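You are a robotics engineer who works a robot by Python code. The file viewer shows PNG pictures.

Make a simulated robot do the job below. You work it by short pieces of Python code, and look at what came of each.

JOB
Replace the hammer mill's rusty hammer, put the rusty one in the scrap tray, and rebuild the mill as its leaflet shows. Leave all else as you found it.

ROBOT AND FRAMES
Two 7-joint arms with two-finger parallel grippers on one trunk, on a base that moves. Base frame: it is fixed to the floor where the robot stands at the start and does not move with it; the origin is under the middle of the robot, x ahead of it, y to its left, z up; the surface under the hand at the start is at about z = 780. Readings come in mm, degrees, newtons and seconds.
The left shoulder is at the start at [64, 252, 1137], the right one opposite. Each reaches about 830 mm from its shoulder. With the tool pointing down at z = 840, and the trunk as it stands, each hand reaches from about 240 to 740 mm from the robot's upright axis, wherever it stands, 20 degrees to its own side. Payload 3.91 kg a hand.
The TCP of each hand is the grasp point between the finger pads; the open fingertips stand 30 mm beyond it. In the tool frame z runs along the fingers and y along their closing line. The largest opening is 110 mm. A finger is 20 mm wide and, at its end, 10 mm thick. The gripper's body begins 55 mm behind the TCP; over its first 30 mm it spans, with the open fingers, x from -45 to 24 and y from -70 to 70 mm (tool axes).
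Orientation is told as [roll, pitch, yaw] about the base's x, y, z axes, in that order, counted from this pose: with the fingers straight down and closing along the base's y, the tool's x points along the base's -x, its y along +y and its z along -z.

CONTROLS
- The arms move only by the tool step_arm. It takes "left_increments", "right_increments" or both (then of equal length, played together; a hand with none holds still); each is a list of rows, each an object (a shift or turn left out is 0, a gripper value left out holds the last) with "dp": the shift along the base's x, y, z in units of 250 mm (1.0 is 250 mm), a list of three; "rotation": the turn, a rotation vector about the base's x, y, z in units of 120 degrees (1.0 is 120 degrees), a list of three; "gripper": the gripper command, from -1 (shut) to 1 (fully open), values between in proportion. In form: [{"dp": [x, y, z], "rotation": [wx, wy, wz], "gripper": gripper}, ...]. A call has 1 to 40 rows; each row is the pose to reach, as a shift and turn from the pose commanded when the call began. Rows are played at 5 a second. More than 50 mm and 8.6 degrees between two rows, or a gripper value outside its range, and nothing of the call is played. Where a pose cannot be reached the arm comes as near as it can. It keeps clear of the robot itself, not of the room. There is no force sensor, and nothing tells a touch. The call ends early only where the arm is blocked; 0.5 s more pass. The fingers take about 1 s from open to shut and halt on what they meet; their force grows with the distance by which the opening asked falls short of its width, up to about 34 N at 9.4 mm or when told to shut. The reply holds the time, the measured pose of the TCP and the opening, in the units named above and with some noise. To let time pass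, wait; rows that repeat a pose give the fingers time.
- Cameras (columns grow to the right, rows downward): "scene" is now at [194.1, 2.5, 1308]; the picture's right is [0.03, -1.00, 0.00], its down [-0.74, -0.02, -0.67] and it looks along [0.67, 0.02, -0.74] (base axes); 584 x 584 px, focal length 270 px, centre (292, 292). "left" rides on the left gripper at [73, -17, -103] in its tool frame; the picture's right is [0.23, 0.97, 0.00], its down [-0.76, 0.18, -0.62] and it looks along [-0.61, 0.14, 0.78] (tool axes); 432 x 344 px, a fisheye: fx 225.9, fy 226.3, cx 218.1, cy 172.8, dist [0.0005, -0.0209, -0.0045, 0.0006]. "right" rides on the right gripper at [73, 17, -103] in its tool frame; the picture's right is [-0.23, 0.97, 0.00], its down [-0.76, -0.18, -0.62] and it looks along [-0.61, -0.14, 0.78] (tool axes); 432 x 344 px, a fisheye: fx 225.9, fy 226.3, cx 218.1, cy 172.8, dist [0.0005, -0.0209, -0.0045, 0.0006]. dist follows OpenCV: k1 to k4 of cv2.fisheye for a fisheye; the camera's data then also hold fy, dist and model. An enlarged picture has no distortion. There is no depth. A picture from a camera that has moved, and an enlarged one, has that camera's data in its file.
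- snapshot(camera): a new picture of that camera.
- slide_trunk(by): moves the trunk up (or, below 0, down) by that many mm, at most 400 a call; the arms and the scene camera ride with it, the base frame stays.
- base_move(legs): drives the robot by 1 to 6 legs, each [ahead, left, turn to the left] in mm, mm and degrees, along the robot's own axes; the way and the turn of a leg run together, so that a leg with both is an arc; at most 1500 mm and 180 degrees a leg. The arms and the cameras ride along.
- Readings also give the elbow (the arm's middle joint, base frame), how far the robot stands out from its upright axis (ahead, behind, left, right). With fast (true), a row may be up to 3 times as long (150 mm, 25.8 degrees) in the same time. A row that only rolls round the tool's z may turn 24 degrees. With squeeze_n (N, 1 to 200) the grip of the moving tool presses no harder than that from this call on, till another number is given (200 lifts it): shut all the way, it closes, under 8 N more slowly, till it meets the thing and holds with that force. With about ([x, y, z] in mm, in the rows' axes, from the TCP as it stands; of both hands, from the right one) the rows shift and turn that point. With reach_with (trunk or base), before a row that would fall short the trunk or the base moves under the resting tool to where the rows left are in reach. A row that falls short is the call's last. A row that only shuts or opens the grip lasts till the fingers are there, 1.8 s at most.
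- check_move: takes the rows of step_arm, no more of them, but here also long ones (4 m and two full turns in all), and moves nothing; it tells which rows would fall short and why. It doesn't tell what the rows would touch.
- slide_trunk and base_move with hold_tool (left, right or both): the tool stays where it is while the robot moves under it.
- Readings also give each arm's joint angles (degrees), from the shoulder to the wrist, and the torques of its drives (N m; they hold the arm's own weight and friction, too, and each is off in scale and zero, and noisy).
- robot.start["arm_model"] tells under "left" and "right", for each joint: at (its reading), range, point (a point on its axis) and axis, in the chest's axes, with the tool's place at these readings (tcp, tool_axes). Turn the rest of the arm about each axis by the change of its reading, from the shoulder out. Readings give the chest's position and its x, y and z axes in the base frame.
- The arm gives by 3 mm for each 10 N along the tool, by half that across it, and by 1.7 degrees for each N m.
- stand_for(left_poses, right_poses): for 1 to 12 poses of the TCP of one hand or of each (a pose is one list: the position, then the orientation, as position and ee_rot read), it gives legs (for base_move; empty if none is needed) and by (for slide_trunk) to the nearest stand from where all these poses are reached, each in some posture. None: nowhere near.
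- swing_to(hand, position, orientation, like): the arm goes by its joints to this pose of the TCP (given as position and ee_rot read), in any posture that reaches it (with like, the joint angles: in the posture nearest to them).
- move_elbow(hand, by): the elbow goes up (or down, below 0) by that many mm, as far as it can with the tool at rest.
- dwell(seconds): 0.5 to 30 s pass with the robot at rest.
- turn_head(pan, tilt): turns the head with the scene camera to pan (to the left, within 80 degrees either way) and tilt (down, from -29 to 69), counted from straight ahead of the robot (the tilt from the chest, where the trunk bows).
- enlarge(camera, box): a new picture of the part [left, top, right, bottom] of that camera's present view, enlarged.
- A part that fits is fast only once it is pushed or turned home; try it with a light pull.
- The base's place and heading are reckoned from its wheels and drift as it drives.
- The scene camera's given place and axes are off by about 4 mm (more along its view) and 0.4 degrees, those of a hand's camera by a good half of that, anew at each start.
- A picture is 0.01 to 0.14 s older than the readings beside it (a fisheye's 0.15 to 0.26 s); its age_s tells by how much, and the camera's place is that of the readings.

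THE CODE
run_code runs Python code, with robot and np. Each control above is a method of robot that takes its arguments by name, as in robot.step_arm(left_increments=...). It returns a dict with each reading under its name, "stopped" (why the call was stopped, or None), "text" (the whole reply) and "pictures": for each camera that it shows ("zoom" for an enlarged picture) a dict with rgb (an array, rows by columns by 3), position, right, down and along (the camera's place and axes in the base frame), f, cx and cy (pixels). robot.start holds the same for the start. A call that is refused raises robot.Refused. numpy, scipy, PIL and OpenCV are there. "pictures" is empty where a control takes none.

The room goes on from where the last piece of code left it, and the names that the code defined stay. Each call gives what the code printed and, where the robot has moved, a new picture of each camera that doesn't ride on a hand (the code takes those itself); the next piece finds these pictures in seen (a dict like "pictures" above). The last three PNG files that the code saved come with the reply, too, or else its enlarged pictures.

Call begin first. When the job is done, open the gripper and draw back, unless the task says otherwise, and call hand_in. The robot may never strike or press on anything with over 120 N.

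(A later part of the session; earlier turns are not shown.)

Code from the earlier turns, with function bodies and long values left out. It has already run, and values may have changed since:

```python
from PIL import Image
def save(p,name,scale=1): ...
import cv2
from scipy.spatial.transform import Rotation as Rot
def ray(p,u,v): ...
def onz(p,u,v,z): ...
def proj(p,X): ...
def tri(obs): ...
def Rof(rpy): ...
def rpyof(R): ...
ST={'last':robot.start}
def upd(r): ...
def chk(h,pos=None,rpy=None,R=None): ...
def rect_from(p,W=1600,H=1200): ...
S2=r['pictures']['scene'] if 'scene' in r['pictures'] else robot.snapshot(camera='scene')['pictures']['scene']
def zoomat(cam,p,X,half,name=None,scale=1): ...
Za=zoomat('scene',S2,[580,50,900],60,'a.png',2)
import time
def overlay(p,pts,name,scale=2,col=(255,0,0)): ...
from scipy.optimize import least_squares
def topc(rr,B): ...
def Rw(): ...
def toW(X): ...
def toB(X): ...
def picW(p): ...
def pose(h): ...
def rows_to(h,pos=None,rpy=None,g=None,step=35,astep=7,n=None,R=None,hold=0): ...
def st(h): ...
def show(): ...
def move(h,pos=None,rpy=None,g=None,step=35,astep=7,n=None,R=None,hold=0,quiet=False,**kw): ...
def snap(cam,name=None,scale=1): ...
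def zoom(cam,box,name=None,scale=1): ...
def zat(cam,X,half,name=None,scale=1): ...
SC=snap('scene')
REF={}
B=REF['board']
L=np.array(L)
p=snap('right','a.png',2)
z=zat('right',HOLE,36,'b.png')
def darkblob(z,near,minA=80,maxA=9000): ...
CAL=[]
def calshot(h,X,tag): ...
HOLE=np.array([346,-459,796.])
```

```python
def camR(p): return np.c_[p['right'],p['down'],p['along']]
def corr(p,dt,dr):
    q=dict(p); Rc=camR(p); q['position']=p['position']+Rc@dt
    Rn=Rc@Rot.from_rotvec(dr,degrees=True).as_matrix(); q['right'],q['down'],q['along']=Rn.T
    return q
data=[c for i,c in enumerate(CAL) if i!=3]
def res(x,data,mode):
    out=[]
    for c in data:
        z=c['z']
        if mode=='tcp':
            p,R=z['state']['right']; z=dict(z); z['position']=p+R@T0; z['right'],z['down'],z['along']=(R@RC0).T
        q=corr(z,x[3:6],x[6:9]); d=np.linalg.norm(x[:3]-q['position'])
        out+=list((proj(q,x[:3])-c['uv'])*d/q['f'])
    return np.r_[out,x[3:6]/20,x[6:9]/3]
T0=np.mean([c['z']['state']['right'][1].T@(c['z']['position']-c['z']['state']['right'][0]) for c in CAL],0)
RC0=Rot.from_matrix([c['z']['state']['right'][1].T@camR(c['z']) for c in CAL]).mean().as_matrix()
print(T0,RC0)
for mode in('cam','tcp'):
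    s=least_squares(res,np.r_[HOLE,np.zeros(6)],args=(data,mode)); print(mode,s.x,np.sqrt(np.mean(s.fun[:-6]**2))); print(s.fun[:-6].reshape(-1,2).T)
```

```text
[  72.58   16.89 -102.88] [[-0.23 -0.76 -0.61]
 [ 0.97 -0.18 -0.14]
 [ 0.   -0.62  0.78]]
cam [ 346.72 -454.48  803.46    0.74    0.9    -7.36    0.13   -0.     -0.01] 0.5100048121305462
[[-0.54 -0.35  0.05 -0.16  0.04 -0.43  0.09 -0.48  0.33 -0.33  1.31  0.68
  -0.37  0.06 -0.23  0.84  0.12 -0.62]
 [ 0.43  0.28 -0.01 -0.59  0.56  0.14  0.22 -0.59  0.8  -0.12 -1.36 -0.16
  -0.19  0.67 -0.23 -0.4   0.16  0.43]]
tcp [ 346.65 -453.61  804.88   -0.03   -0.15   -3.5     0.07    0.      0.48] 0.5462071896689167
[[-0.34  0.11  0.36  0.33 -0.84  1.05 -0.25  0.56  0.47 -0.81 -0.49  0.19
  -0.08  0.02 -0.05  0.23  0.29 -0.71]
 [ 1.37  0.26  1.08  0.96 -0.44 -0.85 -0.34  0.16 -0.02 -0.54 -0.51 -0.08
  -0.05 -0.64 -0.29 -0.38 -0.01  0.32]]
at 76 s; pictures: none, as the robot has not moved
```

```python
CMD={h:pose(h) for h in('left','right')}
HIST={'left':[],'right':[]}
def mkrows(h,poses,g=None):
    p0,Ra=CMD[h]; rows=[]
    for k,(p,R) in enumerate(poses):
        rv=Rot.from_matrix(R@Ra.T).as_rotvec(degrees=True)
        row={'dp':list(map(float,Rw()@(np.array(p)-p0)/250)),'rotation':list(map(float,Rw()@rv/120))}
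        gg=g[k] if isinstance(g,(list,np.ndarray)) else g
        if gg is not None: row['gripper']=float(gg)
        rows.append(row)
    return rows
def line(p0,Ra,p1,Rb,step=35,astep=7,n=None):
    rv=Rot.from_matrix(Rb@Ra.T).as_rotvec(degrees=True); d=np.array(p1,float)-p0
    if n is None: n=max(1,int(np.ceil(np.linalg.norm(d)/step-1e-6)),int(np.ceil(np.linalg.norm(rv)/astep-1e-6)))
    return [(p0+d*i/n,Rot.from_rotvec(rv*i/n,degrees=True).as_matrix()@Ra) for i in range(1,n+1)]
def play(h,poses,g=None,quiet=False,**kw):
    r=None
    for k in range(0,len(poses),40):
        ps=poses[k:k+40]; gg=g[k:k+40] if isinstance(g,(list,np.ndarray)) else g
        r=upd(robot.step_arm(**{h+'_increments':mkrows(h,ps,gg)},**kw))
        short=[l for l in r['text'].split('\n') if 'reach' in l or 'block' in l or 'short' in l]
        r['bad']=bool(r['stopped'] or short)
        if r['bad']:
            print('!!',st(h),'stopped:',r['stopped'],short); CMD[h]=pose(h); HIST[h]=[]; return r
        CMD[h]=(np.array(ps[-1][0],float),ps[-1][1])
    p,R=pose(h); e=p-CMD[h][0]; er=Rot.from_matrix(R@CMD[h][1].T).as_rotvec(degrees=True); HIST[h].append(np.r_[e,er]); r['err']=np.r_[e,er]
    if not quiet: print(h,'cmd',CMD[h][0],np.round(rpyof(CMD[h][1]),1),'err',np.round(e,1),np.round(er,1),'w',r[h+'_width'])
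    return r
def tgt(h,pos,rpy,R,d):
    p0,Ra=CMD[h]
    p1=p0 if pos is None else np.array(pos,float)
    if d is not None: p1=p1+np.array(d,float)
    Rb=Rof(rpy) if rpy is not None else (Ra if R is None else R)
    return p1,Rb
def move(h,pos=None,rpy=None,g=None,step=35,astep=7,n=None,R=None,d=None,hold=0,quiet=False,**kw):
    p1,Rb=tgt(h,pos,rpy,R,d); ps=line(*CMD[h],p1,Rb,step,astep,n); ps+=[ps[-1]]*hold
    return play(h,ps,g,quiet,**kw)
def chk(h,pos=None,rpy=None,R=None,d=None):
    p1,Rb=tgt(h,pos,rpy,R,d); ps=line(*CMD[h],p1,Rb)
    if len(ps)>40: ps=line(*CMD[h],p1,Rb,n=40)
    r=robot.check_move(**{h+'_increments':mkrows(h,ps)}); print(r['text']); return r
_picW=picW
def picW(p):
    q=_picW(p); q['cmd']={h:(CMD[h][0].copy(),CMD[h][1].copy()) for h in CMD}; q['q']={h:ST['last'][h+'_joint angles'] for h in CMD}; return q
HOLE=np.array([346.7,-454.5,802.]); N0=len(CAL)
x,y=346.7,-454.5
for pos,rpy in [([x,y,880],[0,0,-100]),([x,y,850],[0,0,-100]),([x,y,850],[0,0,-40]),([x,y,850],[0,0,10]),([x,y,850],[0,0,-40]),([x,y,850],[0,0,-100]),([x,y,850],[0,0,-170]),([x,y,850],[0,0,-260]),([x,y,930],[0,0,-260]),([x,y,850],[0,0,-170]),([x,y,850],[0,0,-100]),([x+35,y,850],[0,0,-100]),([x,y,850],[0,0,-100]),([x-35,y,850],[0,0,-100]),([x,y,850],[0,0,-100]),([x,y-50,850],[0,0,-100]),([x,y,850],[0,0,-100]),([x,y,860],[22,0,-100]),([x,y,860],[0,22,-100]),([x,y,860],[-22,0,-100]),([x,y,860],[0,-22,-100]),([x,y,980],[0,0,-100]),([x,y,850],[0,0,-100])]:
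    r=move('right',pos,rpy,quiet=True); upd(robot.dwell(seconds=0.5)); print(r['err'],end=' '); calshot('right',HOLE,'hole')
```

```text
[-0.99  0.78  0.2   0.1  -0.02 -0.2 ] [219.8 242.3] [37.2 39.2] cam in tool [  72.74   18.97 -103.47] [-34.82  -8.21  44.76]
[-1.63  0.46  0.9   0.12  0.08 -0.2 ] [213.  230.9] [41.9 46.2] cam in tool [  72.35   18.27 -100.87] [-34.72  -8.16  44.85]
[-1.09  0.43  1.    0.08 -0.06 -0.1 ] [214.7 238.7] [41.  45.1] cam in tool [  71.62   16.43 -101.93] [-34.67  -7.97  44.92]
[-1.12  0.53  1.    0.2   0.03 -0.1 ] [209.7 236.9] [35.8 40.7] cam in tool [  73.23   15.78 -102.35] [-34.8   -8.08  44.8 ]
[-1.22  0.18  0.6   0.   -0.   -0.4 ] [214.2 237.5] [40.4 44.9] cam in tool [  72.55   16.99 -103.67] [-34.7   -8.11  44.87]
[-1.94  0.47  0.3   0.1  -0.02 -0.3 ] [206.9 227.1] [41.8 46.2] cam in tool [  73.88   18.36 -102.67] [-34.81  -8.18  44.77]
[-0.78 -0.84  1.    0.21 -0.06 -0.6 ] [222.3 238.9] [41.7 44.4] cam in tool [  72.13   17.85 -101.41] [-34.69  -8.03  44.89]
[-0.62 -0.68  0.9   0.21 -0.06 -0.6 ] [206.2 245.7] [41.  45.9] cam in tool [  72.65   16.42 -102.33] [-34.83  -8.15  44.76]
[-1.98 -0.7   2.1  -0.   -0.   -0.3 ] [204.9 252.8] [29.9 30.5] cam in tool [  73.09   15.34 -103.63] [-34.84  -8.16  44.75]
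[-0.52 -0.33 -0.5   0.16  0.23 -0.4 ] [201.6 235.8] [41.3 43.6] cam in tool [  73.04   16.71 -103.48] [-34.73  -8.28  44.82]
[-0.58 -0.14 -0.1  -0.1   0.02 -0.1 ] [213.2 244.5] [41.5 46. ] cam in tool [  72.66   16.68 -103.45] [-34.76  -8.11  44.83]
[-1.05 -0.47  0.5  -0.08  0.12 -0.2 ] [217.6 240.1] [37.1 44.6] cam in tool [  73.05   16.35 -104.36] [-34.76  -8.13  44.82]
[-1.72 -0.2   0.7  -0.21 -0.06 -0.2 ] [216.3 237.7] [42.2 46. ] cam in tool [  72.01   17.15 -101.15] [-34.81  -8.2   44.77]
[-1.44  0.39 -1.   -0.21 -0.06 -0.2 ] [190.2 241.1] [40.  46.5] cam in tool [  72.95   17.43 -103.26] [-34.73  -8.18  44.84]
[-2.51  0.59  0.9  -0.2   0.04 -0.2 ] [221.9 246.3] [41.5 46. ] cam in tool [  70.62   18.35 -101.55] [-34.81  -8.08  44.79]
[-1.92  0.79 -0.6  -0.1   0.02 -0.2 ] [228.8 262.5] [42.1 47.4] cam in tool [  72.91   17.34 -103.26] [-34.73  -8.18  44.83]
[-0.2   0.3   1.2  -0.3   0.05 -0.2 ] [213.2 239.4] [41.6 46. ] cam in tool [  72.52   16.64 -103.25] [-34.82  -8.12  44.78]
[-0.99  1.09 -0.    0.08 -0.12 -0.3 ] [232.9 236.6] [39.5 43.5] cam in tool [  72.27   17.28 -103.  ] [-34.74  -7.96  44.86]
[-0.87 -0.23  0.1  -0.05  0.29 -0.19] [201.4 218.2] [42.2 43.1] cam in tool [  73.35   17.02 -102.36] [-34.81  -8.11  44.79]
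[-0.9  -0.14  0.4  -0.06  0.21 -0.6 ] [191.1 245.2] [38.  43.4] cam in tool [  72.76   17.64 -102.79] [-34.75  -8.1   44.83]
[-1.09  0.11  1.2   0.21 -0.51 -0.21] [222.7 254.5] [34.7 43.6] cam in tool [  72.07   17.97 -103.19] [-34.74  -8.19  44.83]
[-2.26 -0.48  0.2  -0.2   0.04 -0.3 ] [211.7 248.4] [24.9 25.9] cam in tool [  71.94   17.92 -101.98] [-34.73  -8.16  44.84]
[-0.33  0.05  1.5  -0.18  0.13 -0.3 ] [215.9 243.4] [41.4 45.7] cam in tool [  71.72   16.89 -102.98] [-34.72  -8.15  44.85]
at 122 s; pictures: scene, 251_zoom.png, 255_zoom.png, 259_zoom.png
```

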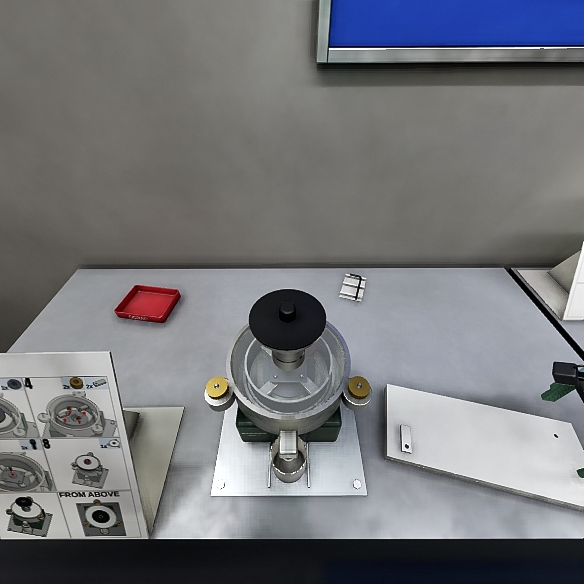

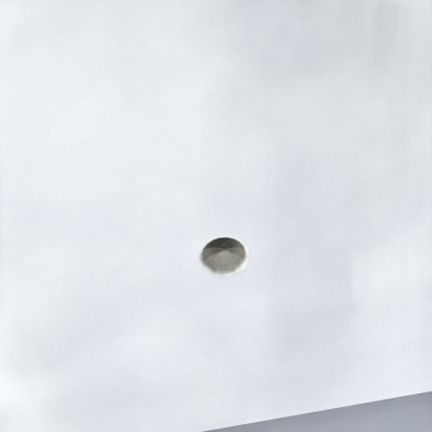

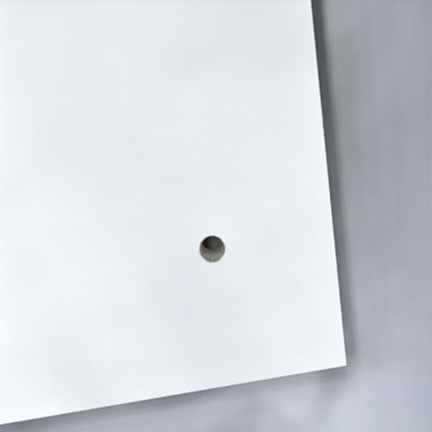

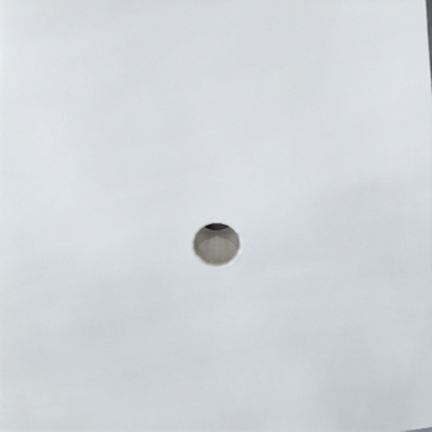

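```python
Hh=np.array(HIST['right']); off=Hh.mean(0); print(off,Hh.std(0))
data=[c for i,c in enumerate(CAL[N0:]) if i!=3]
Roff=Rot.from_rotvec(off[3:],degrees=True).as_matrix()
def res(x,data,mode):
    out=[]
    for c in data:
        z=dict(c['z'])
        if mode=='tcp':
            p,R=z['state']['right']; z['position']=p+R@T0; z['right'],z['down'],z['along']=(R@RC0).T
        if mode=='cmd':
            p,R=z['cmd']['right']; p=p+off[:3]; R=R@(Rof([0,0,-100]).T@Roff@Rof([0,0,-100])); z['position']=p+R@T0; z['right'],z['down'],z['along']=(R@RC0).T
        q=corr(z,x[3:6],x[6:9]); d=np.linalg.norm(x[:3]-q['position'])
        out+=list((proj(q,x[:3])-c['uv'])*d/q['f'])
    return np.r_[out,x[3:6]/8,x[6:9]/1]
for mode in('cam','tcp','cmd'):
    s=least_squares(res,np.r_[HOLE,np.zeros(6)],args=(data,mode)); print(mode,s.x,np.sqrt(np.mean(s.fun[:-6]**2))); print(s.fun[:-6].reshape(-1,2).T)
```

```text
[-1.21  0.08  0.54 -0.01  0.01 -0.28] [0.61 0.52 0.7  0.16 0.15 0.15]
cam [ 347.2  -453.98  805.68    0.22    2.21   -4.29    0.58    0.07    0.28] 0.5482829506304425
[[-0.73 -0.33  0.14  0.4   0.62 -1.55  0.18  0.46  0.43 -0.06  1.05 -0.17
   0.66 -0.93  0.34 -0.22  0.38  0.67 -0.3  -0.63 -0.24 -0.19]
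 [ 0.16  0.87  0.23  0.63  1.12  0.05 -0.28 -0.62  0.2  -0.49 -0.48  0.07
   0.3  -1.02 -0.43 -0.37  0.16  0.36  0.25 -0.18  0.04 -0.46]]
tcp [ 346.53 -453.87  804.13   -0.15    0.93   -5.2     0.29    0.18    0.22] 0.38377208941057256
[[ 0.53  0.35 -0.1   0.14  1.   -0.27  0.47 -0.49 -0.29 -0.82 -0.1  -0.58
   0.13  0.55  0.17 -0.99  0.37  0.18  0.24 -0.2   0.27 -0.59]
 [ 0.18 -0.19 -0.27  0.19 -0.17 -0.23 -0.29 -0.13  0.63 -0.23 -0.16  0.06
   0.26  0.05 -0.16  0.15  0.51 -0.04 -0.27 -0.06 -0.08  0.3 ]]
cmd [ 346.7  -453.61  804.04    0.     -0.66   -6.71   -0.2     0.22   -0.04] 0.3377727237547248
[[ 0.64 -0.13  0.3   0.37 -0.07  0.2  -0.32  0.42 -0.28 -0.11 -0.02 -0.54
  -0.43 -0.53 -0.09 -0.11  0.07  0.28  0.32  0.11 -0.35  0.29]
 [-0.8  -0.1   0.04  0.2  -0.39 -0.28 -0.19 -0.18  0.08 -0.29  0.28  0.64
  -0.15  0.26 -0.39  0.4  -0.38  0.22 -0.11  0.21  0.33  0.65]]
at 122 s; pictures: none, as the robot has not moved
```

```python
def resync(h,n=None):
    Hh=np.array(HIST[h][-n:] if n else HIST[h]); o=Hh.mean(0)
    CMD[h]=(CMD[h][0]+o[:3],Rot.from_rotvec(o[3:],degrees=True).as_matrix()@CMD[h][1]); HIST[h]=[x-o for x in Hh]; print('resync',h,o,len(Hh))
NOM={'right':(T0,RC0)}
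def toolpose(z,h,w=0.5,offs=None):
    p1,R1=z['state'][h]; Tn,Rn=NOM[h]
    if z['cam']==h: p1=0.6*p1+0.4*(z['position']-R1@Tn)
    pc,Rc=z['cmd'][h]
    if offs is not None: pc=pc+offs[:3]; Rc=Rot.from_rotvec(offs[3:],degrees=True).as_matrix()@Rc
    if np.linalg.norm(pc-p1)>2.5: w=0
    rv=Rot.from_matrix(Rc@R1.T).as_rotvec()
    return p1+w*(pc-p1),Rot.from_rotvec(rv*w).as_matrix()@R1
def res(x):
    out=[]
    for i,c in enumerate(CAL):
        if i in(3,N0+3): continue
        z=dict(c['z']); 
        if 'cmd' not in z: z['cmd']=z['state']; p,R=toolpose(z,'right',0)
        else: p,R=toolpose(z,'right',0.5,off)
        z['position']=p+R@T0; z['right'],z['down'],z['along']=(R@RC0).T
        q=corr(z,x[3:6],x[6:9]); d=np.linalg.norm(x[:3]-q['position'])
        out+=list((proj(q,x[:3])-c['uv'])*d/q['f'])
    return np.r_[out,x[3:6]/8,x[6:9]/1]
s=least_squares(res,np.r_[HOLE,np.zeros(6)]); print(s.x,np.sqrt(np.mean(s.fun[:-6]**2)), np.sqrt(np.diag(np.linalg.inv(s.jac.T@s.jac)))*0.35)
HOLE=s.x[:3]
MNT={'right':(T0+RC0@s.x[3:6],RC0@Rot.from_rotvec(s.x[6:9],degrees=True).as_matrix())}
print(MNT)
def cal(z,w=0.5):
    q=dict(z); h=z['cam']
    if h=='scene': return corr(z,*SCORR)
    p,R=toolpose(z,h,w); q['position']=p+R@MNT[h][0]; q['right'],q['down'],q['along']=(R@MNT[h][1]).T; q['tool']=(p,R); return q
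def intool(z):
    q=dict(z); h=z['cam']; q['position']=MNT[h][0]; q['right'],q['down'],q['along']=MNT[h][1].T; return q
SCORR=(np.zeros(3),np.zeros(3))
resync('right')
def gw(w): return w/55-1
move('right',[400,-250,1080],[0,0,-45],g=gw(20),hold=3)
z=zoom('right',[150,70,290,210],'a.png',2); FZ20=z
z2=zat('scene',CMD['right'][0],48,'b.png',2)
```

```text
[ 346.7  -453.87  804.43    0.11    0.46   -5.59    0.11    0.11    0.15] 0.3389055309308476 [0.07 0.08 0.44 0.39 0.42 0.54 0.1  0.13 0.14]
{'right': (array([  75.6 ,   17.7 , -107.53]), array([[-0.23, -0.76, -0.61],
       [ 0.97, -0.18, -0.14],
       [-0.  , -0.62,  0.78]]))}
resync right [-1.21  0.08  0.54 -0.01  0.01 -0.28] 23
right cmd [ 400. -250. 1080.] [  0.   0. -45.] err [ 1.   1.5 -0.8] [-0.3 -0.3 -0.2] w 19.3
at 124 s; pictures: scene, a.png, b.png
```

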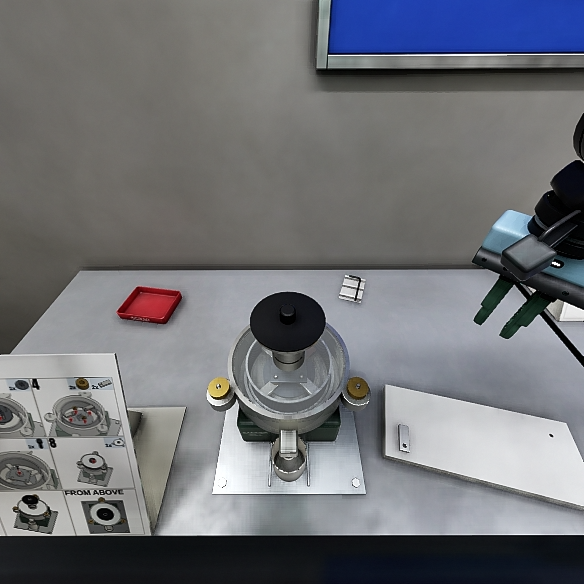

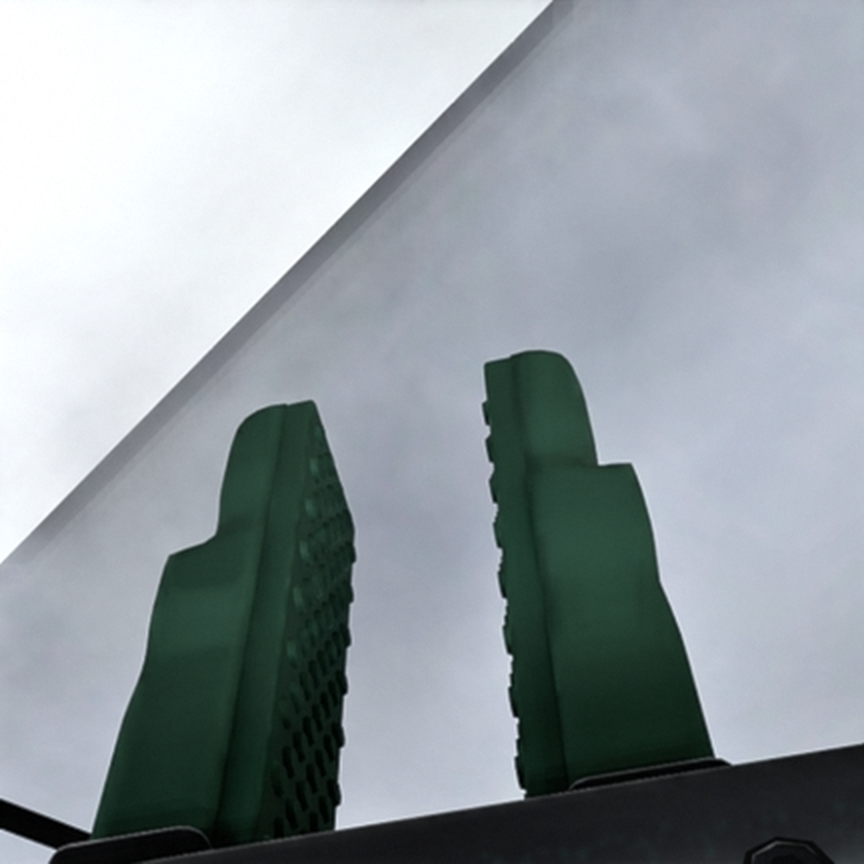

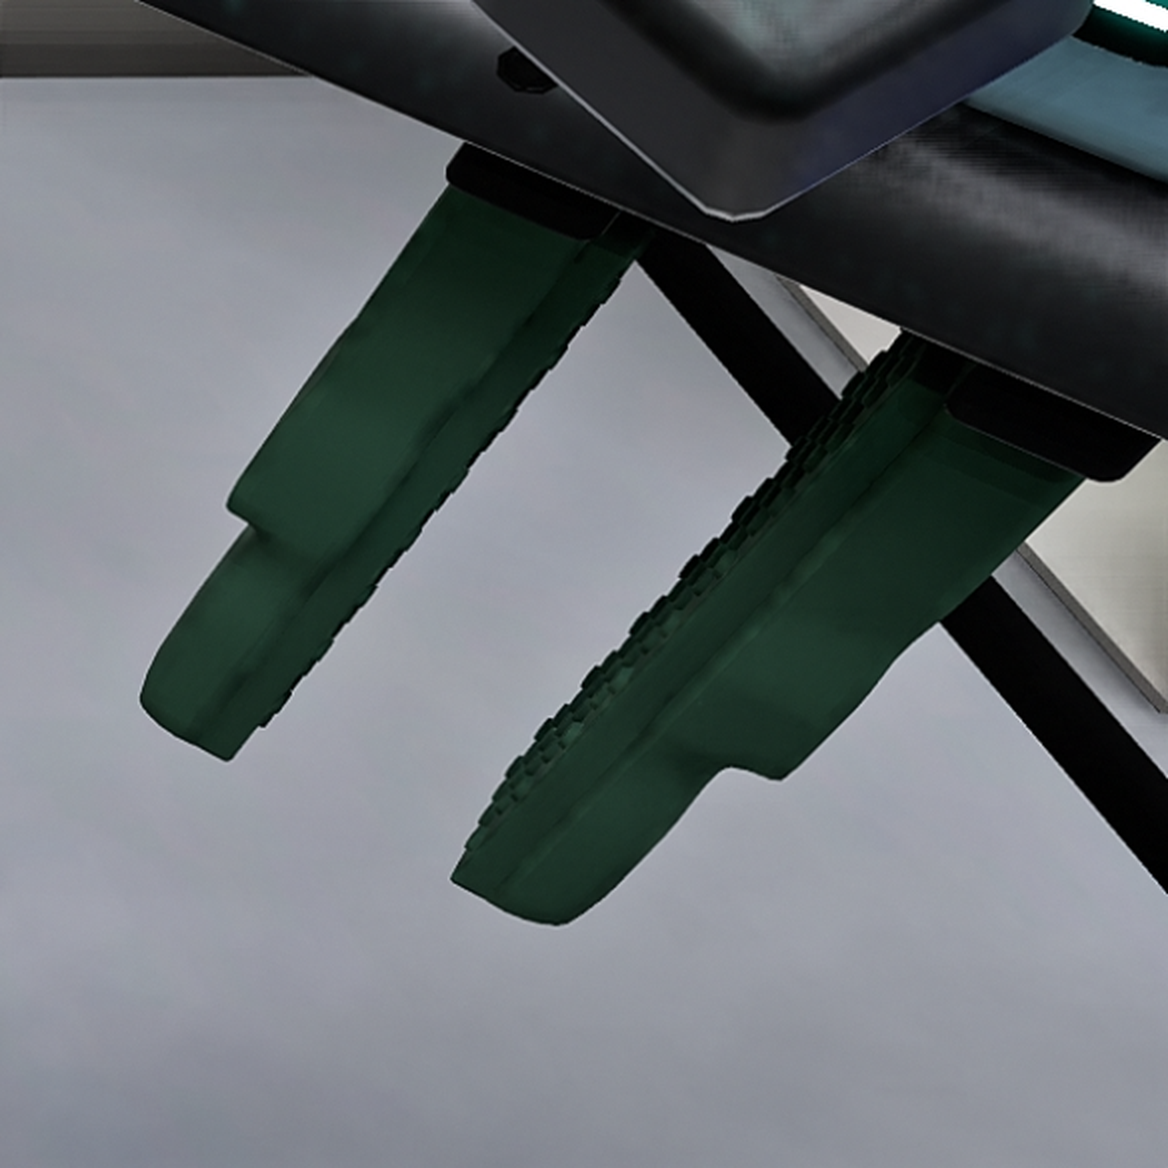

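```python
def px(u,v,s=2): return (u+0.5)/s-0.5,(v+0.5)/s-0.5
def onplane(p,u,v,P0,nrm):
    o,d=ray(p,u,v); return o+d*((np.array(P0)-o)@nrm)/(d@nrm)
zt=intool(FZ20)
for u,v in[(313,401),(355,530),(485,363)]: print(onz(zt,*px(u,v),30))
VW=[]
move('right',[400,-200,1060],[0,0,90-0],g=1) if False else None
chk('right',[420,-150,1100],[0,0,45])
chk('right',[420,-120,1110],[0,0,-45])
```

```text
[  8.79 -10.85  30.  ]
[-10.5  -10.73  30.  ]
[ 8.9  10.55 30.  ]
every row is in reach
every row is in reach
at 124 s; pictures: scene
```

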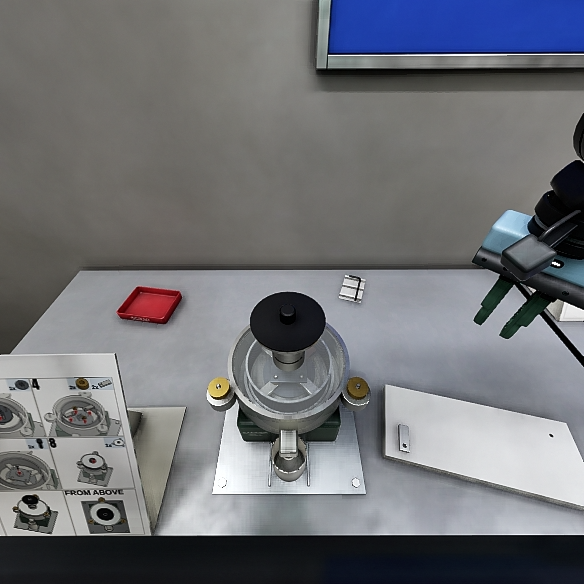

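```python
def oldW(p):
    q=dict(p); q['position']=toW(p['position'])
    for k in('right','down','along'): q[k]=Rw().T@np.array(p[k],float)
    return q
Zaw=oldW(Za); S2w=oldW(S2); Nn=REF['nuts']
print('studR',tri([(Zaw,*px(922,528)),(Nn,*px(1047,750))]))
print('pinFL',tri([(Zaw,*px(438,457)),(Nn,*px(503,691))]))
print('pinFR',tri([(Zaw,*px(620,488)),(Nn,*px(674,691))]))
print('knob',tri([(S2w,237,232.5),(Nn,*px(581,252))]))
print('studL',tri([(S2w,186,284),(Nn,*px(122,752))]))
print('plate corner',tri([(Zaw,*px(648,531)),(Nn,*px(709,731))]))
```

```text
studR (array([370.68, -90.03, 953.44]), [0.86, 0.86])
pinFL (array([407.17,  30.6 , 909.94]), [0.9, 0.9])
pinFR (array([407.06, -11.65, 910.17]), [0.89, 0.89])
knob (array([ 433.25,   10.6 , 1042.84]), [2.06, 2.06])
studL (array([374.9 , 112.74, 942.57]), [1.62, 1.62])
plate corner (array([398.54, -20.31, 906.99]), [0.48, 0.48])
at 124 s; pictures: none, as the robot has not moved
```

```python
def projN(p,X):
    X=np.asarray(X,float)-p['position']; c=X@camR(p)
    if p.get('model')=='fisheye':
        K=np.array([[p['f'],0,p['cx']],[0,p['fy'],p['cy']],[0,0,1]])
        return cv2.fisheye.distortPoints((c[...,:2]/c[...,2:]).reshape(1,-1,2),K,np.array(p['dist'],float)).reshape(c.shape[:-1]+(2,))
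    return np.stack([p['cx']+p['f']*c[...,0]/c[...,2],p['cy']+p['f']*c[...,1]/c[...,2]],-1)
def rect(p,C,half,size=500,grid=5,e1=(0,-1,0),e2=(-1,0,0),gain=1.0,circles=()):
    # picture right = e1 (default -y), picture down = e2 (default -x)
    t=(np.arange(size)+0.5-size/2)*2*half/size; U,V=np.meshgrid(t,t); e1=np.array(e1,float); e2=np.array(e2,float)
    X=np.array(C,float)+U[...,None]*e1+V[...,None]*e2; uv=projN(p,X).astype(np.float32)
    im=cv2.remap(p['rgb'],uv[...,0],uv[...,1],cv2.INTER_CUBIC)
    if gain!=1: im=(255*(im/255.)**(1/gain)).astype(np.uint8)
    k=size/2/half
    if grid:
        for a in np.arange(-(half//grid)*grid,half+1e-6,grid):
            for b in np.arange(-(half//grid)*grid,half+1e-6,grid):
                cv2.circle(im,(int(size/2+a*k),int(size/2+b*k)),2 if a==0 and b==0 else 1,(255,0,0) if (a==0 or b==0) else (0,160,255),-1)
    for r_ in circles:
        for a in np.arange(0,360,6): cv2.circle(im,(int(size/2+r_*k*np.cos(np.radians(a))),int(size/2+r_*k*np.sin(np.radians(a)))),1,(0,255,0),-1)
    return im
def mont(ims,name,cols=3):
    h=max(i.shape[0] for i in ims); w=max(i.shape[1] for i in ims); rows=(len(ims)+cols-1)//cols
    M=np.zeros((rows*(h+4),min(cols,len(ims))*(w+4),3),np.uint8)
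    for k,i in enumerate(ims): M[(k//cols)*(h+4):(k//cols)*(h+4)+i.shape[0],(k%cols)*(w+4):(k%cols)*(w+4)+i.shape[1]]=i
    Image.fromarray(M).save(name)
def look(cam,X,half=None,mm=None):
    p=cal(snap(cam)); u,v=proj(p,X); H,Wd=p['rgb'].shape[:2]
    mn=49 if cam=='scene' else 36
    if half is None: half=mn if mm is None else max(mn,mm*p['f']/np.linalg.norm(X-p['position'])*1.1)
    u=np.clip(u,half,Wd-half); v=np.clip(v,half,H-half)
    return cal(zoom(cam,[u-half,v-half,u+half,v+half]))
MC=np.array([428.5,10,0])
KN=np.array([428.5,10,1048]); 
STUD=[np.array([370,-91,958.]),np.array([370,111,958.]),np.array([545,10,958.])]
move('right',[428,-150,1120],[0,0,-45],g=1)
OB={'knob':[],0:[],1:[],2:[]}
ims=[]
for yaw in (0,-90,-180):
    move('right',[428,10,1120],[0,0,yaw]); upd(robot.dwell(seconds=0.5))
    z=look('right',KN,mm=25); OB['knob'].append(z); ims.append(rect(z,KN,20,gain=2))
    ims.append(cv2.resize(snap('right')['rgb'],(628,500)))
mont(ims,'a.png',2); show()
```

```text
right cmd [ 428. -150. 1120.] [  0.   0. -45.] err [-1.2  0.9  1.3] [-0.2  0.1 -0.2] w 109.9
right cmd [ 428.   10. 1120.] [-0.  0.  0.] err [-0.5  1.2  0.2] [-0.3  0.1  0. ] w 109.9
right cmd [ 428.   10. 1120.] [  0.   0. -90.] err [ 1.3 -0.5  0.4] [-0.2  0.2 -0.5] w 109.9
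right cmd [ 428.   10. 1120.] [   0.    0. -180.] err [ 0.8 -0.4  0.5] [ 0.1  0.1 -0.2] w 109.9
t 134.6 chest [  44.76    3.77 1148.3 ]
  left [ 226.5  347.4 1135.4] [-0.1 -0.1 20.7] w 110.1 q [155.8, 86.5, -80.3, 142.4, 133.3, -115.3, 87.0] elb [  97.73  582.89 1175.7 ]
  right [ 428.8    9.6 1120.4] [  -0.1   -0.1 -179.9] w 109.9 q [151.0, 11.4, -101.3, 94.4, -56.4, 84.6, 78.0] elb [ 341.15 -285.53 1324.  ]
at 135 s; pictures: scene, a.png
```

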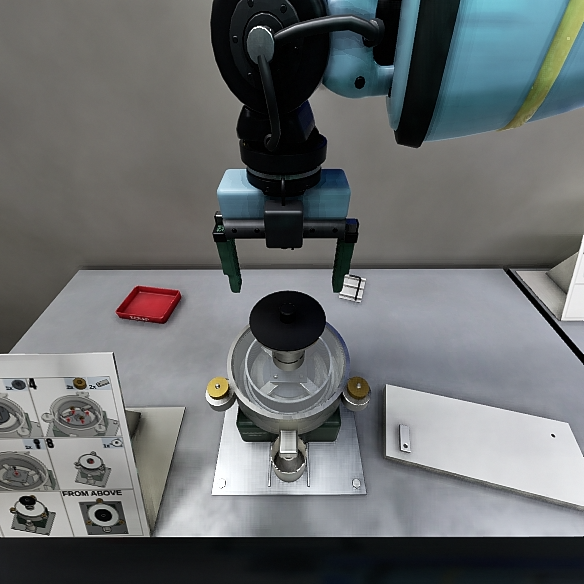

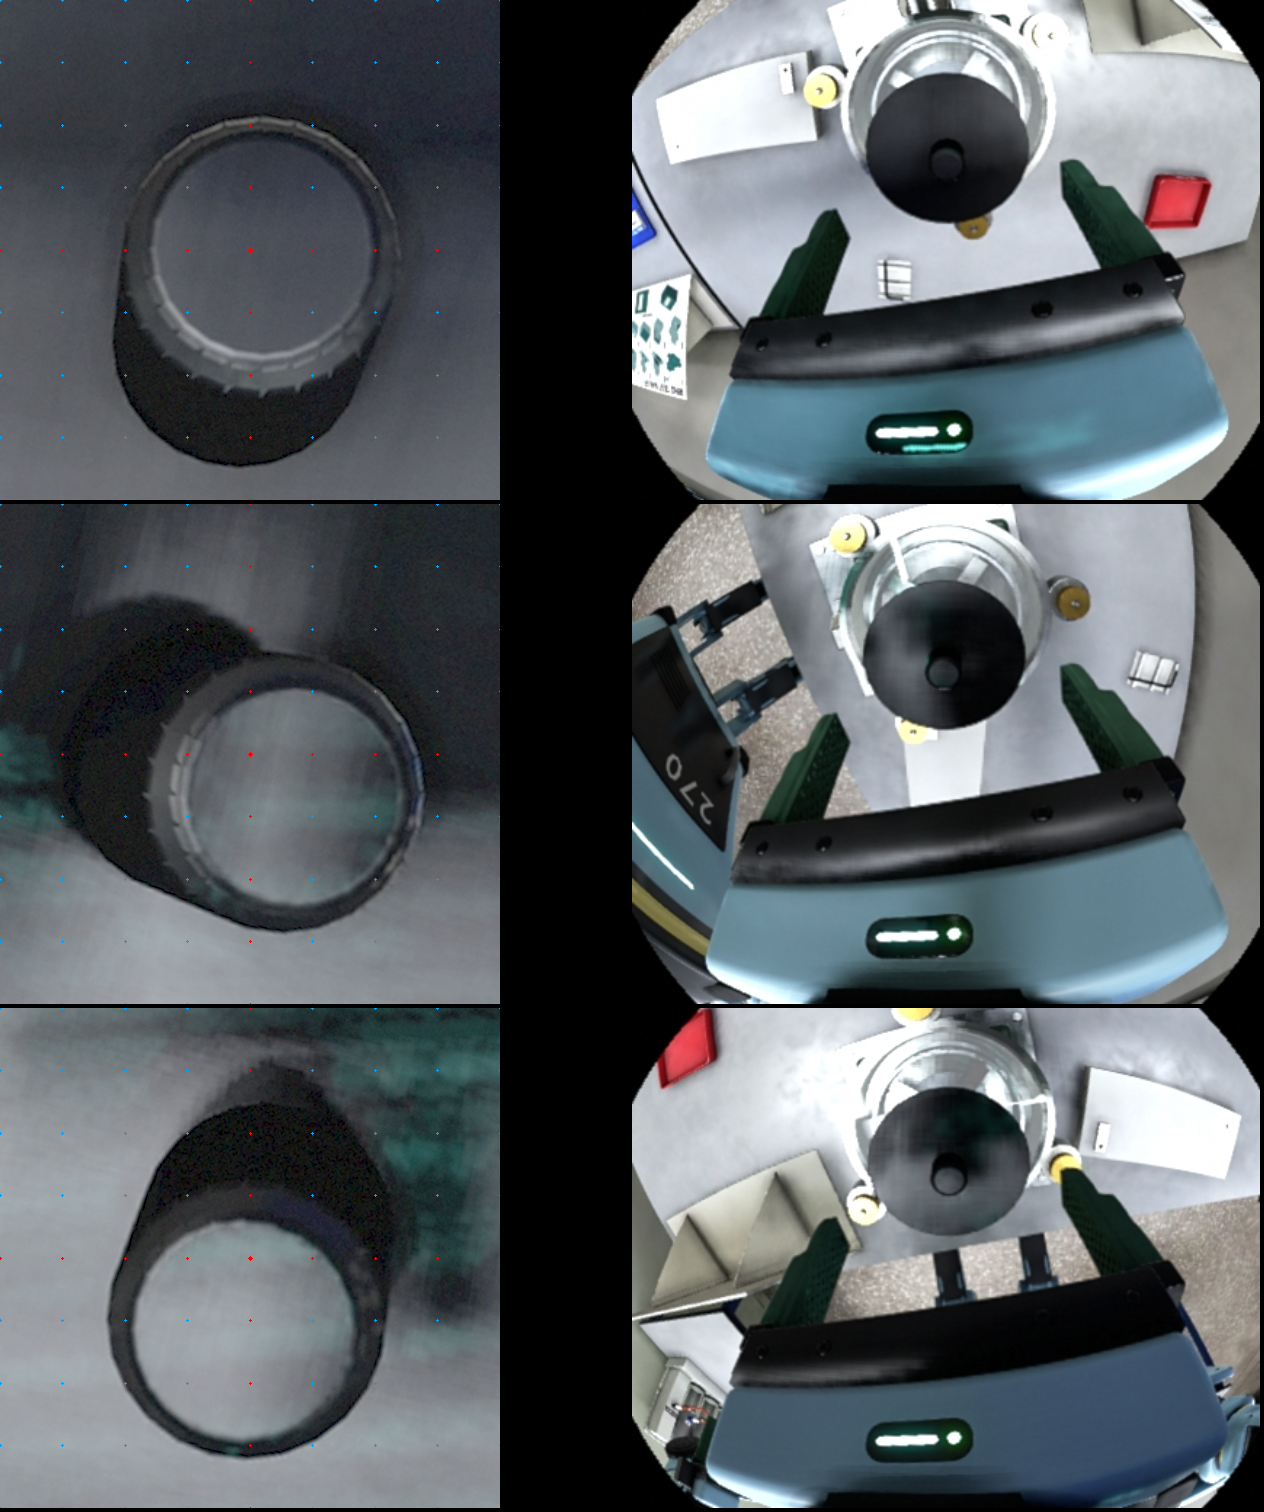

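```python
def rray(z,C,half,u,v,size=500):
    k=size/2/half; X=np.array(C,float)+np.array([-(v-size/2)/k,-(u-size/2)/k,0]); return (z,*proj(z,X))
KN,e=tri([rray(z,[428.5,10,1048],20,u,v) for z,(u,v) in zip(OB['knob'],[(262,245),(298,292),(244,323)])]); print(KN,e)
move('right',[428,-200,1120],[0,0,-180])
move('right',[470,-230,1060],[0,0,-270]) if False else None
chk('right',[440,-200,1010],[0,0,-270])
print(onz(SC,512,270,786),onz(SC,583,365,786))
```

```text
[ 425.94    9.66 1055.35] [0.22, 0.26, 0.08]
right cmd [ 428. -200. 1120.] [   0.    0. -180.] err [0.8 1.2 0.7] [0.1 0.1 0.1] w 109.9
every row is in reach
[ 821.27 -666.61  786.  ] [ 499.28 -637.8   786.  ]
at 136 s; pictures: scene
```

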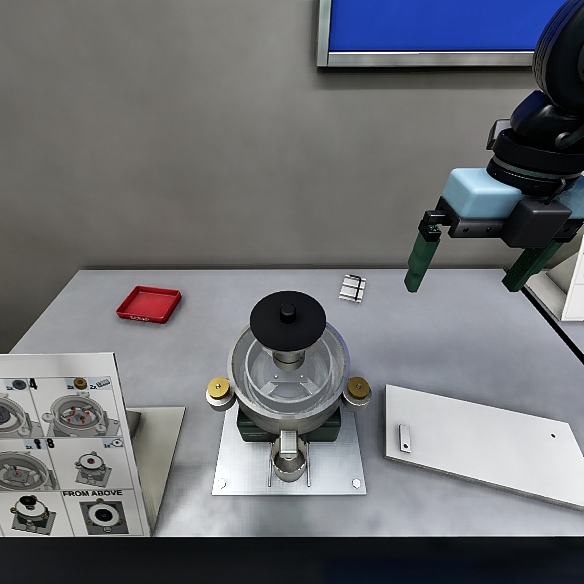

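```python
def Raxes(zd,xd):
    z=np.array(zd,float); z/=np.linalg.norm(z); x=np.array(xd,float); x=x-z*(x@z); x/=np.linalg.norm(x); return np.c_[x,np.cross(z,x),z]
move('right',[440,-220,1060],[0,0,-270])
Rs=Raxes([0,np.sin(np.radians(50)),-np.cos(np.radians(50))],[0,-1,-1])
chk('right',[428,-180,1010],R=Rs)
```

```text
right cmd [ 440. -220. 1060.] [ 0.  0. 90.] err [ 0.9 -1.1  1.1] [ 0.2 -0.  -0.1] w 109.9
every row is in reach
at 139 s; pictures: scene
```

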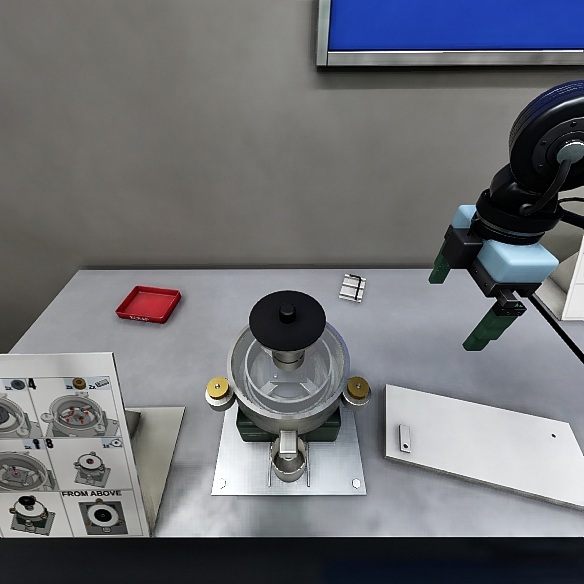

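```python
move('right',[428,-180,1010],R=Rs); upd(robot.dwell(seconds=0.5))
z=look('right',np.array([426,10,1000.]),mm=65); SV1=z
im=rect(z,[426,10,1000],65,size=1040,grid=10,e1=(1,0,0),e2=(0,0,-1),gain=1.3)
Image.fromarray(im).save('a.png')
z=look('right',np.array([368,-91,950.]),mm=30); SV2=z
im=rect(z,[368,-91,950],30,size=720,grid=5,e1=(1,0,0),e2=(0,0,-1),gain=1.3)
Image.fromarray(im).save('b.png'); show()
```

```text
right cmd [ 428. -180. 1010.] [ -0. -50.  90.] err [0.9 0.  2.1] [0.  0.1 0.1] w 109.9
t 141.7 chest [  46.5     3.29 1148.9 ]
  left [ 225.4  348.6 1136.5] [-0.1 -0.1 20.7] w 110.1 q [155.7, 86.6, -80.4, 142.5, 133.2, -115.2, 87.0] elb [  94.96  584.61 1173.6 ]
  right [ 428.6 -179.9 1012.4] [  0.2 -50.   89.9] w 109.9 q [129.0, 67.7, -106.0, 119.8, -48.4, 48.6, 124.1] elb [ 217.13 -546.42 1166.8 ]
at 142 s; pictures: scene, a.png, b.png
```

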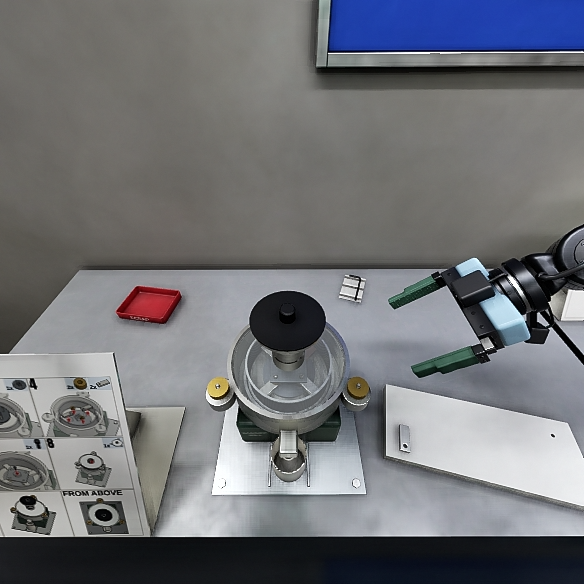

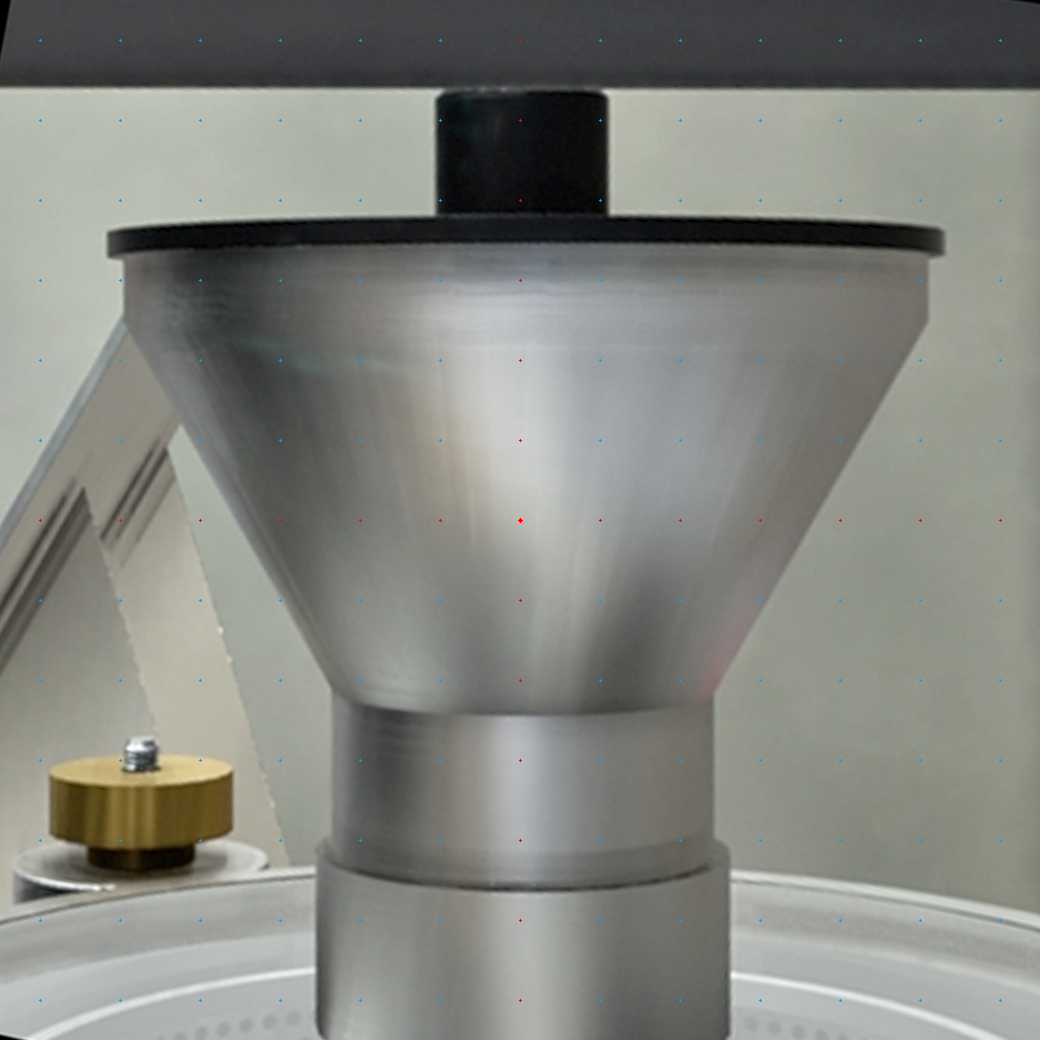

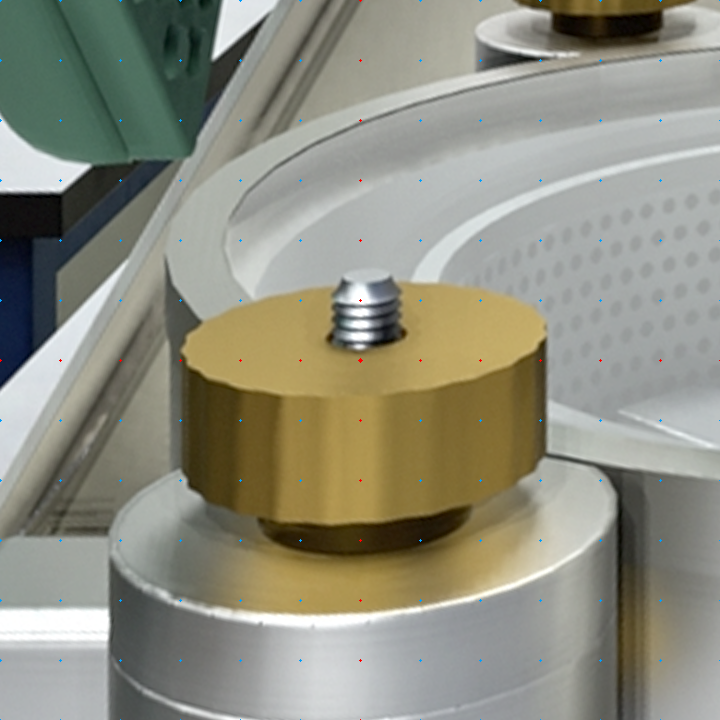

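```python
move('right',[440,-260,1040],[0,0,-270])
move('right',[440,-330,960],[0,0,-180])
move('right',[350,-330,880],[0,0,-90],g=gw(4))
def probe(h,z0,z1,dz=1.0,lim=2.5,**kw):
    out=[]; p=CMD[h][0].copy(); H0=list(HIST[h])
    for z in np.arange(z0,z1-1e-6,-dz):
        r=move(h,[p[0],p[1],z],quiet=True,**kw)
        if r['bad']: break
        s=snap(h); pz=0.5*(s['state'][h][0][2]+(s['position']-s['state'][h][1]@NOM[h][0])[2])
        out.append((z,pz-z,*r[h+'_joint torques'][:4]))
        if pz-z>lim: break
    HIST[h]=H0
    return np.array(out)
move('right',[350,-330,842]); t0=time.time()
print(probe('right',840,828,lim=3)); print(time.time()-t0)
move('right',d=[0,0,30]); move('right',[560,-330,860]); move('right',[560,-330,825])
print(probe('right',822,805,lim=3)); move('right',d=[0,0,60])
```

```text
right cmd [ 440. -260. 1040.] [ 0.  0. 90.] err [-0.5  1.  -1.2] [-0.  -0.1 -0.2] w 109.9
right cmd [ 440. -330.  960.] [  0.   0. 180.] err [-1.8  0.2 -0.6] [0.2 0.  0.1] w 109.9
right cmd [ 350. -330.  880.] [  0.   0. -90.] err [ 0.1  1.1 -0.9] [ 0.   0.1 -0.1] w 3.3
right cmd [ 350. -330.  842.] [  0.   0. -90.] err [ 1.  -1.   0.7] [ 0.   0.1 -0.1] w 3.3
[[840.     0.23   7.72  -2.2    6.29   0.83]
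 [839.     0.33   7.43  -1.74   6.39   0.61]
 [838.    -0.22   8.15  -1.89   5.68   0.57]
 [837.     0.53   7.77  -1.53   6.17   0.79]
 [836.    -0.77   8.28  -1.9    6.7    0.43]
 [835.    -0.27   8.25  -1.71   5.47   0.41]
 [834.     0.08   8.06  -1.96   6.21   0.23]
 [833.     1.08   7.1   -1.52   5.73   0.84]
 [832.     2.06   6.58  -1.99   5.61  -0.54]
 [831.     3.06   5.67  -1.79   4.76  -0.28]]
18.170098066329956
right cmd [ 350. -330.  861.] [  0.   0. -90.] err [-0.3 -0.5 -0.2] [ 0.   0.1 -0.1] w 3.3
right cmd [ 560. -330.  860.] [  0.   0. -90.] err [0.6 0.4 0.3] [ 0.   0.1 -0.1] w 3.3
right cmd [ 560. -330.  825.] [  0.   0. -90.] err [ 1.5 -0.9 -0.9] [ 0.   0.2 -0.1] w 3.3
[[822.    -0.52  15.43   0.16   7.37  -1.78]
 [821.    -1.27  14.65  -0.71   7.27  -2.26]
 [820.    -0.47  14.58  -0.73   7.    -2.31]
 [819.    -1.07  14.75  -0.47   7.26  -2.23]
 [818.    -0.72  14.87  -0.35   7.09  -2.31]
 [817.    -1.07  14.78  -0.51   7.1   -1.79]
 [816.    -0.82  14.21   0.25   7.56  -1.92]
 [815.    -1.22  14.92  -0.28   7.46  -2.19]
 [814.    -1.22  13.76  -0.16   7.75  -2.12]
 [813.    -0.22  14.82  -0.23   7.15  -1.39]
 [812.    -0.52  15.58   0.89   7.22  -1.55]
 [811.    -0.37  14.32  -0.13   7.14  -2.4 ]
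 [810.    -0.12  15.16  -0.14   6.65  -1.62]
 [809.     0.88  13.36  -0.96   6.68  -2.17]
 [808.     1.86  12.45  -0.58   6.39  -2.7 ]
 [807.     2.86  12.17  -0.47   5.39  -1.86]
 [806.     3.86  11.38  -0.91   5.24  -2.39]]
right cmd [ 560. -330.  866.] [  0.   0. -90.] err [ 0.  -0.5 -0.8] [ 0.   0.1 -0.1] w 3.3
at 169 s; pictures: scene
```

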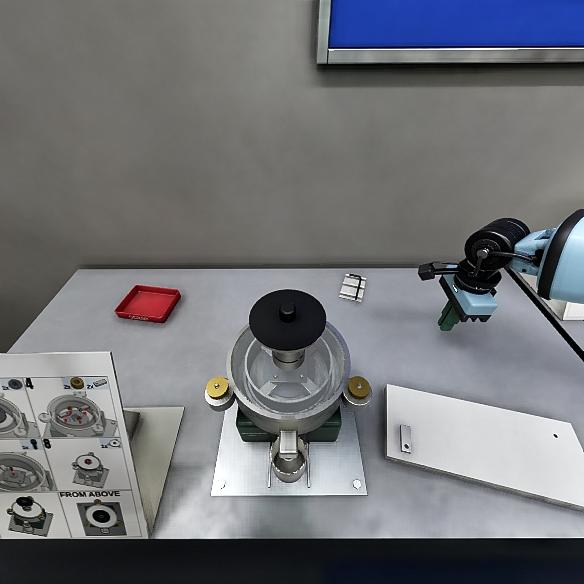

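```python
ZB,ZT=804.1,780.0
def grip(h,w,sq=None,hold=0):
    kw={} if sq is None else {'squeeze_n':sq}
    r=play(h,[CMD[h]]*(1+hold),-1 if w<=0 else gw(w),quiet=True,**kw); print(h,'width',r[h+'_width'],'err',r.get('err')); 
    if HIST[h]: HIST[h].pop()
    return r
move('right',[520,-250,1110],g=gw(50)); move('right',[425.9,9.7,1110]); move('right',[425.9,9.7,1069],step=20)
z=look('right',KN,mm=35); save(z,'a.png')
grip('right',0,15,hold=2)
move('right',d=[0,0,3]); move('right',d=[0,0,7]); 
z=look('scene',np.array([426,10,1030.]),mm=70); save(z,'b.png')
```

```text
right cmd [ 520. -250. 1110.] [  0.   0. -90.] err [-1.3  1.3 -0.8] [ 0.1 -0.1 -0.1] w 49.3
right cmd [ 425.9    9.7 1110. ] [  0.   0. -90.] err [ 0.9 -0.4 -0.2] [ 0.1 -0.  -0.1] w 49.3
right cmd [ 425.9    9.7 1069. ] [  0.   0. -90.] err [ 0.5  0.2 -1.3] [-0.  -0.1 -0.1] w 49.3
right width 21.3 err [ 0.55  0.19 -1.2  -0.   -0.1  -0.1 ]
right cmd [ 425.9    9.7 1072. ] [  0.   0. -90.] err [ 0.2 -0.4 -1.4] [-0.  -0.1 -0.1] w 21.3
right cmd [ 425.9    9.7 1079. ] [  0.   0. -90.] err [ 0.8  0.8 -0.8] [-0.  -0.1 -0.1] w 21.3
at 178 s; pictures: scene, a.png, b.png
```

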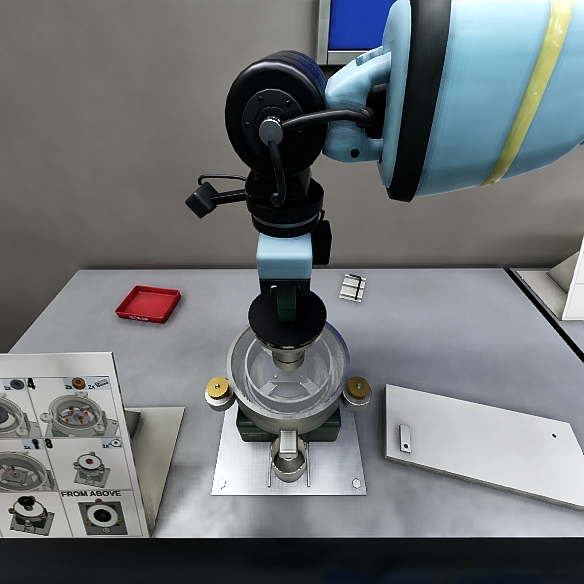

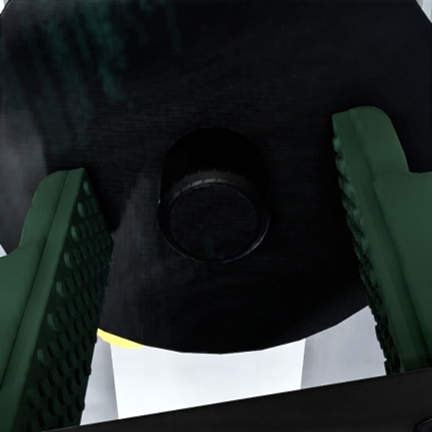

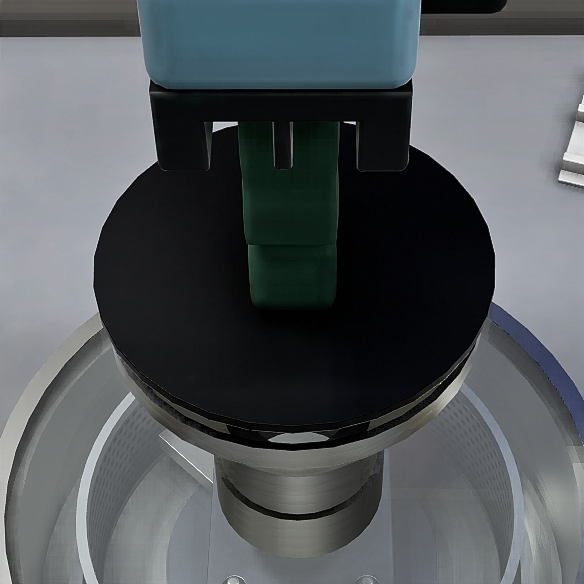

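```python
LOG={'cap_src':np.array([425.9,9.7,1069])}
move('right',d=[0,0,25]); move('right',[450,-250,1100]); move('right',[450,-555,900]); move('right',[450,-555,832])
o=probe('right',828,812,lim=1.7); print(o[:,:2].T)
```

```text
right cmd [ 425.9    9.7 1104. ] [  0.   0. -90.] err [-0.4 -1.2  0.2] [ 0.1 -0.2 -0.2] w 21.3
right cmd [ 450. -250. 1100.] [  0.   0. -90.] err [-0.1  0.3  0.9] [ 0.  -0.1 -0. ] w 21.3
right cmd [ 450. -555.  900.] [  0.   0. -90.] err [0.7 1.3 0.8] [ 0.  -0.1 -0. ] w 21.3
right cmd [ 450. -555.  832.] [  0.   0. -90.] err [-0.8 -0.3  0.1] [ 0.1 -0.2 -0.1] w 21.3
[[828.   827.   826.   825.   824.   823.   822.   821.   820.   819.
  818.  ]
 [  0.05  -0.54   0.51   0.3   -1.15  -0.6    0.46   1.35   0.46   1.41
    2.41]]
at 190 s; pictures: scene
```

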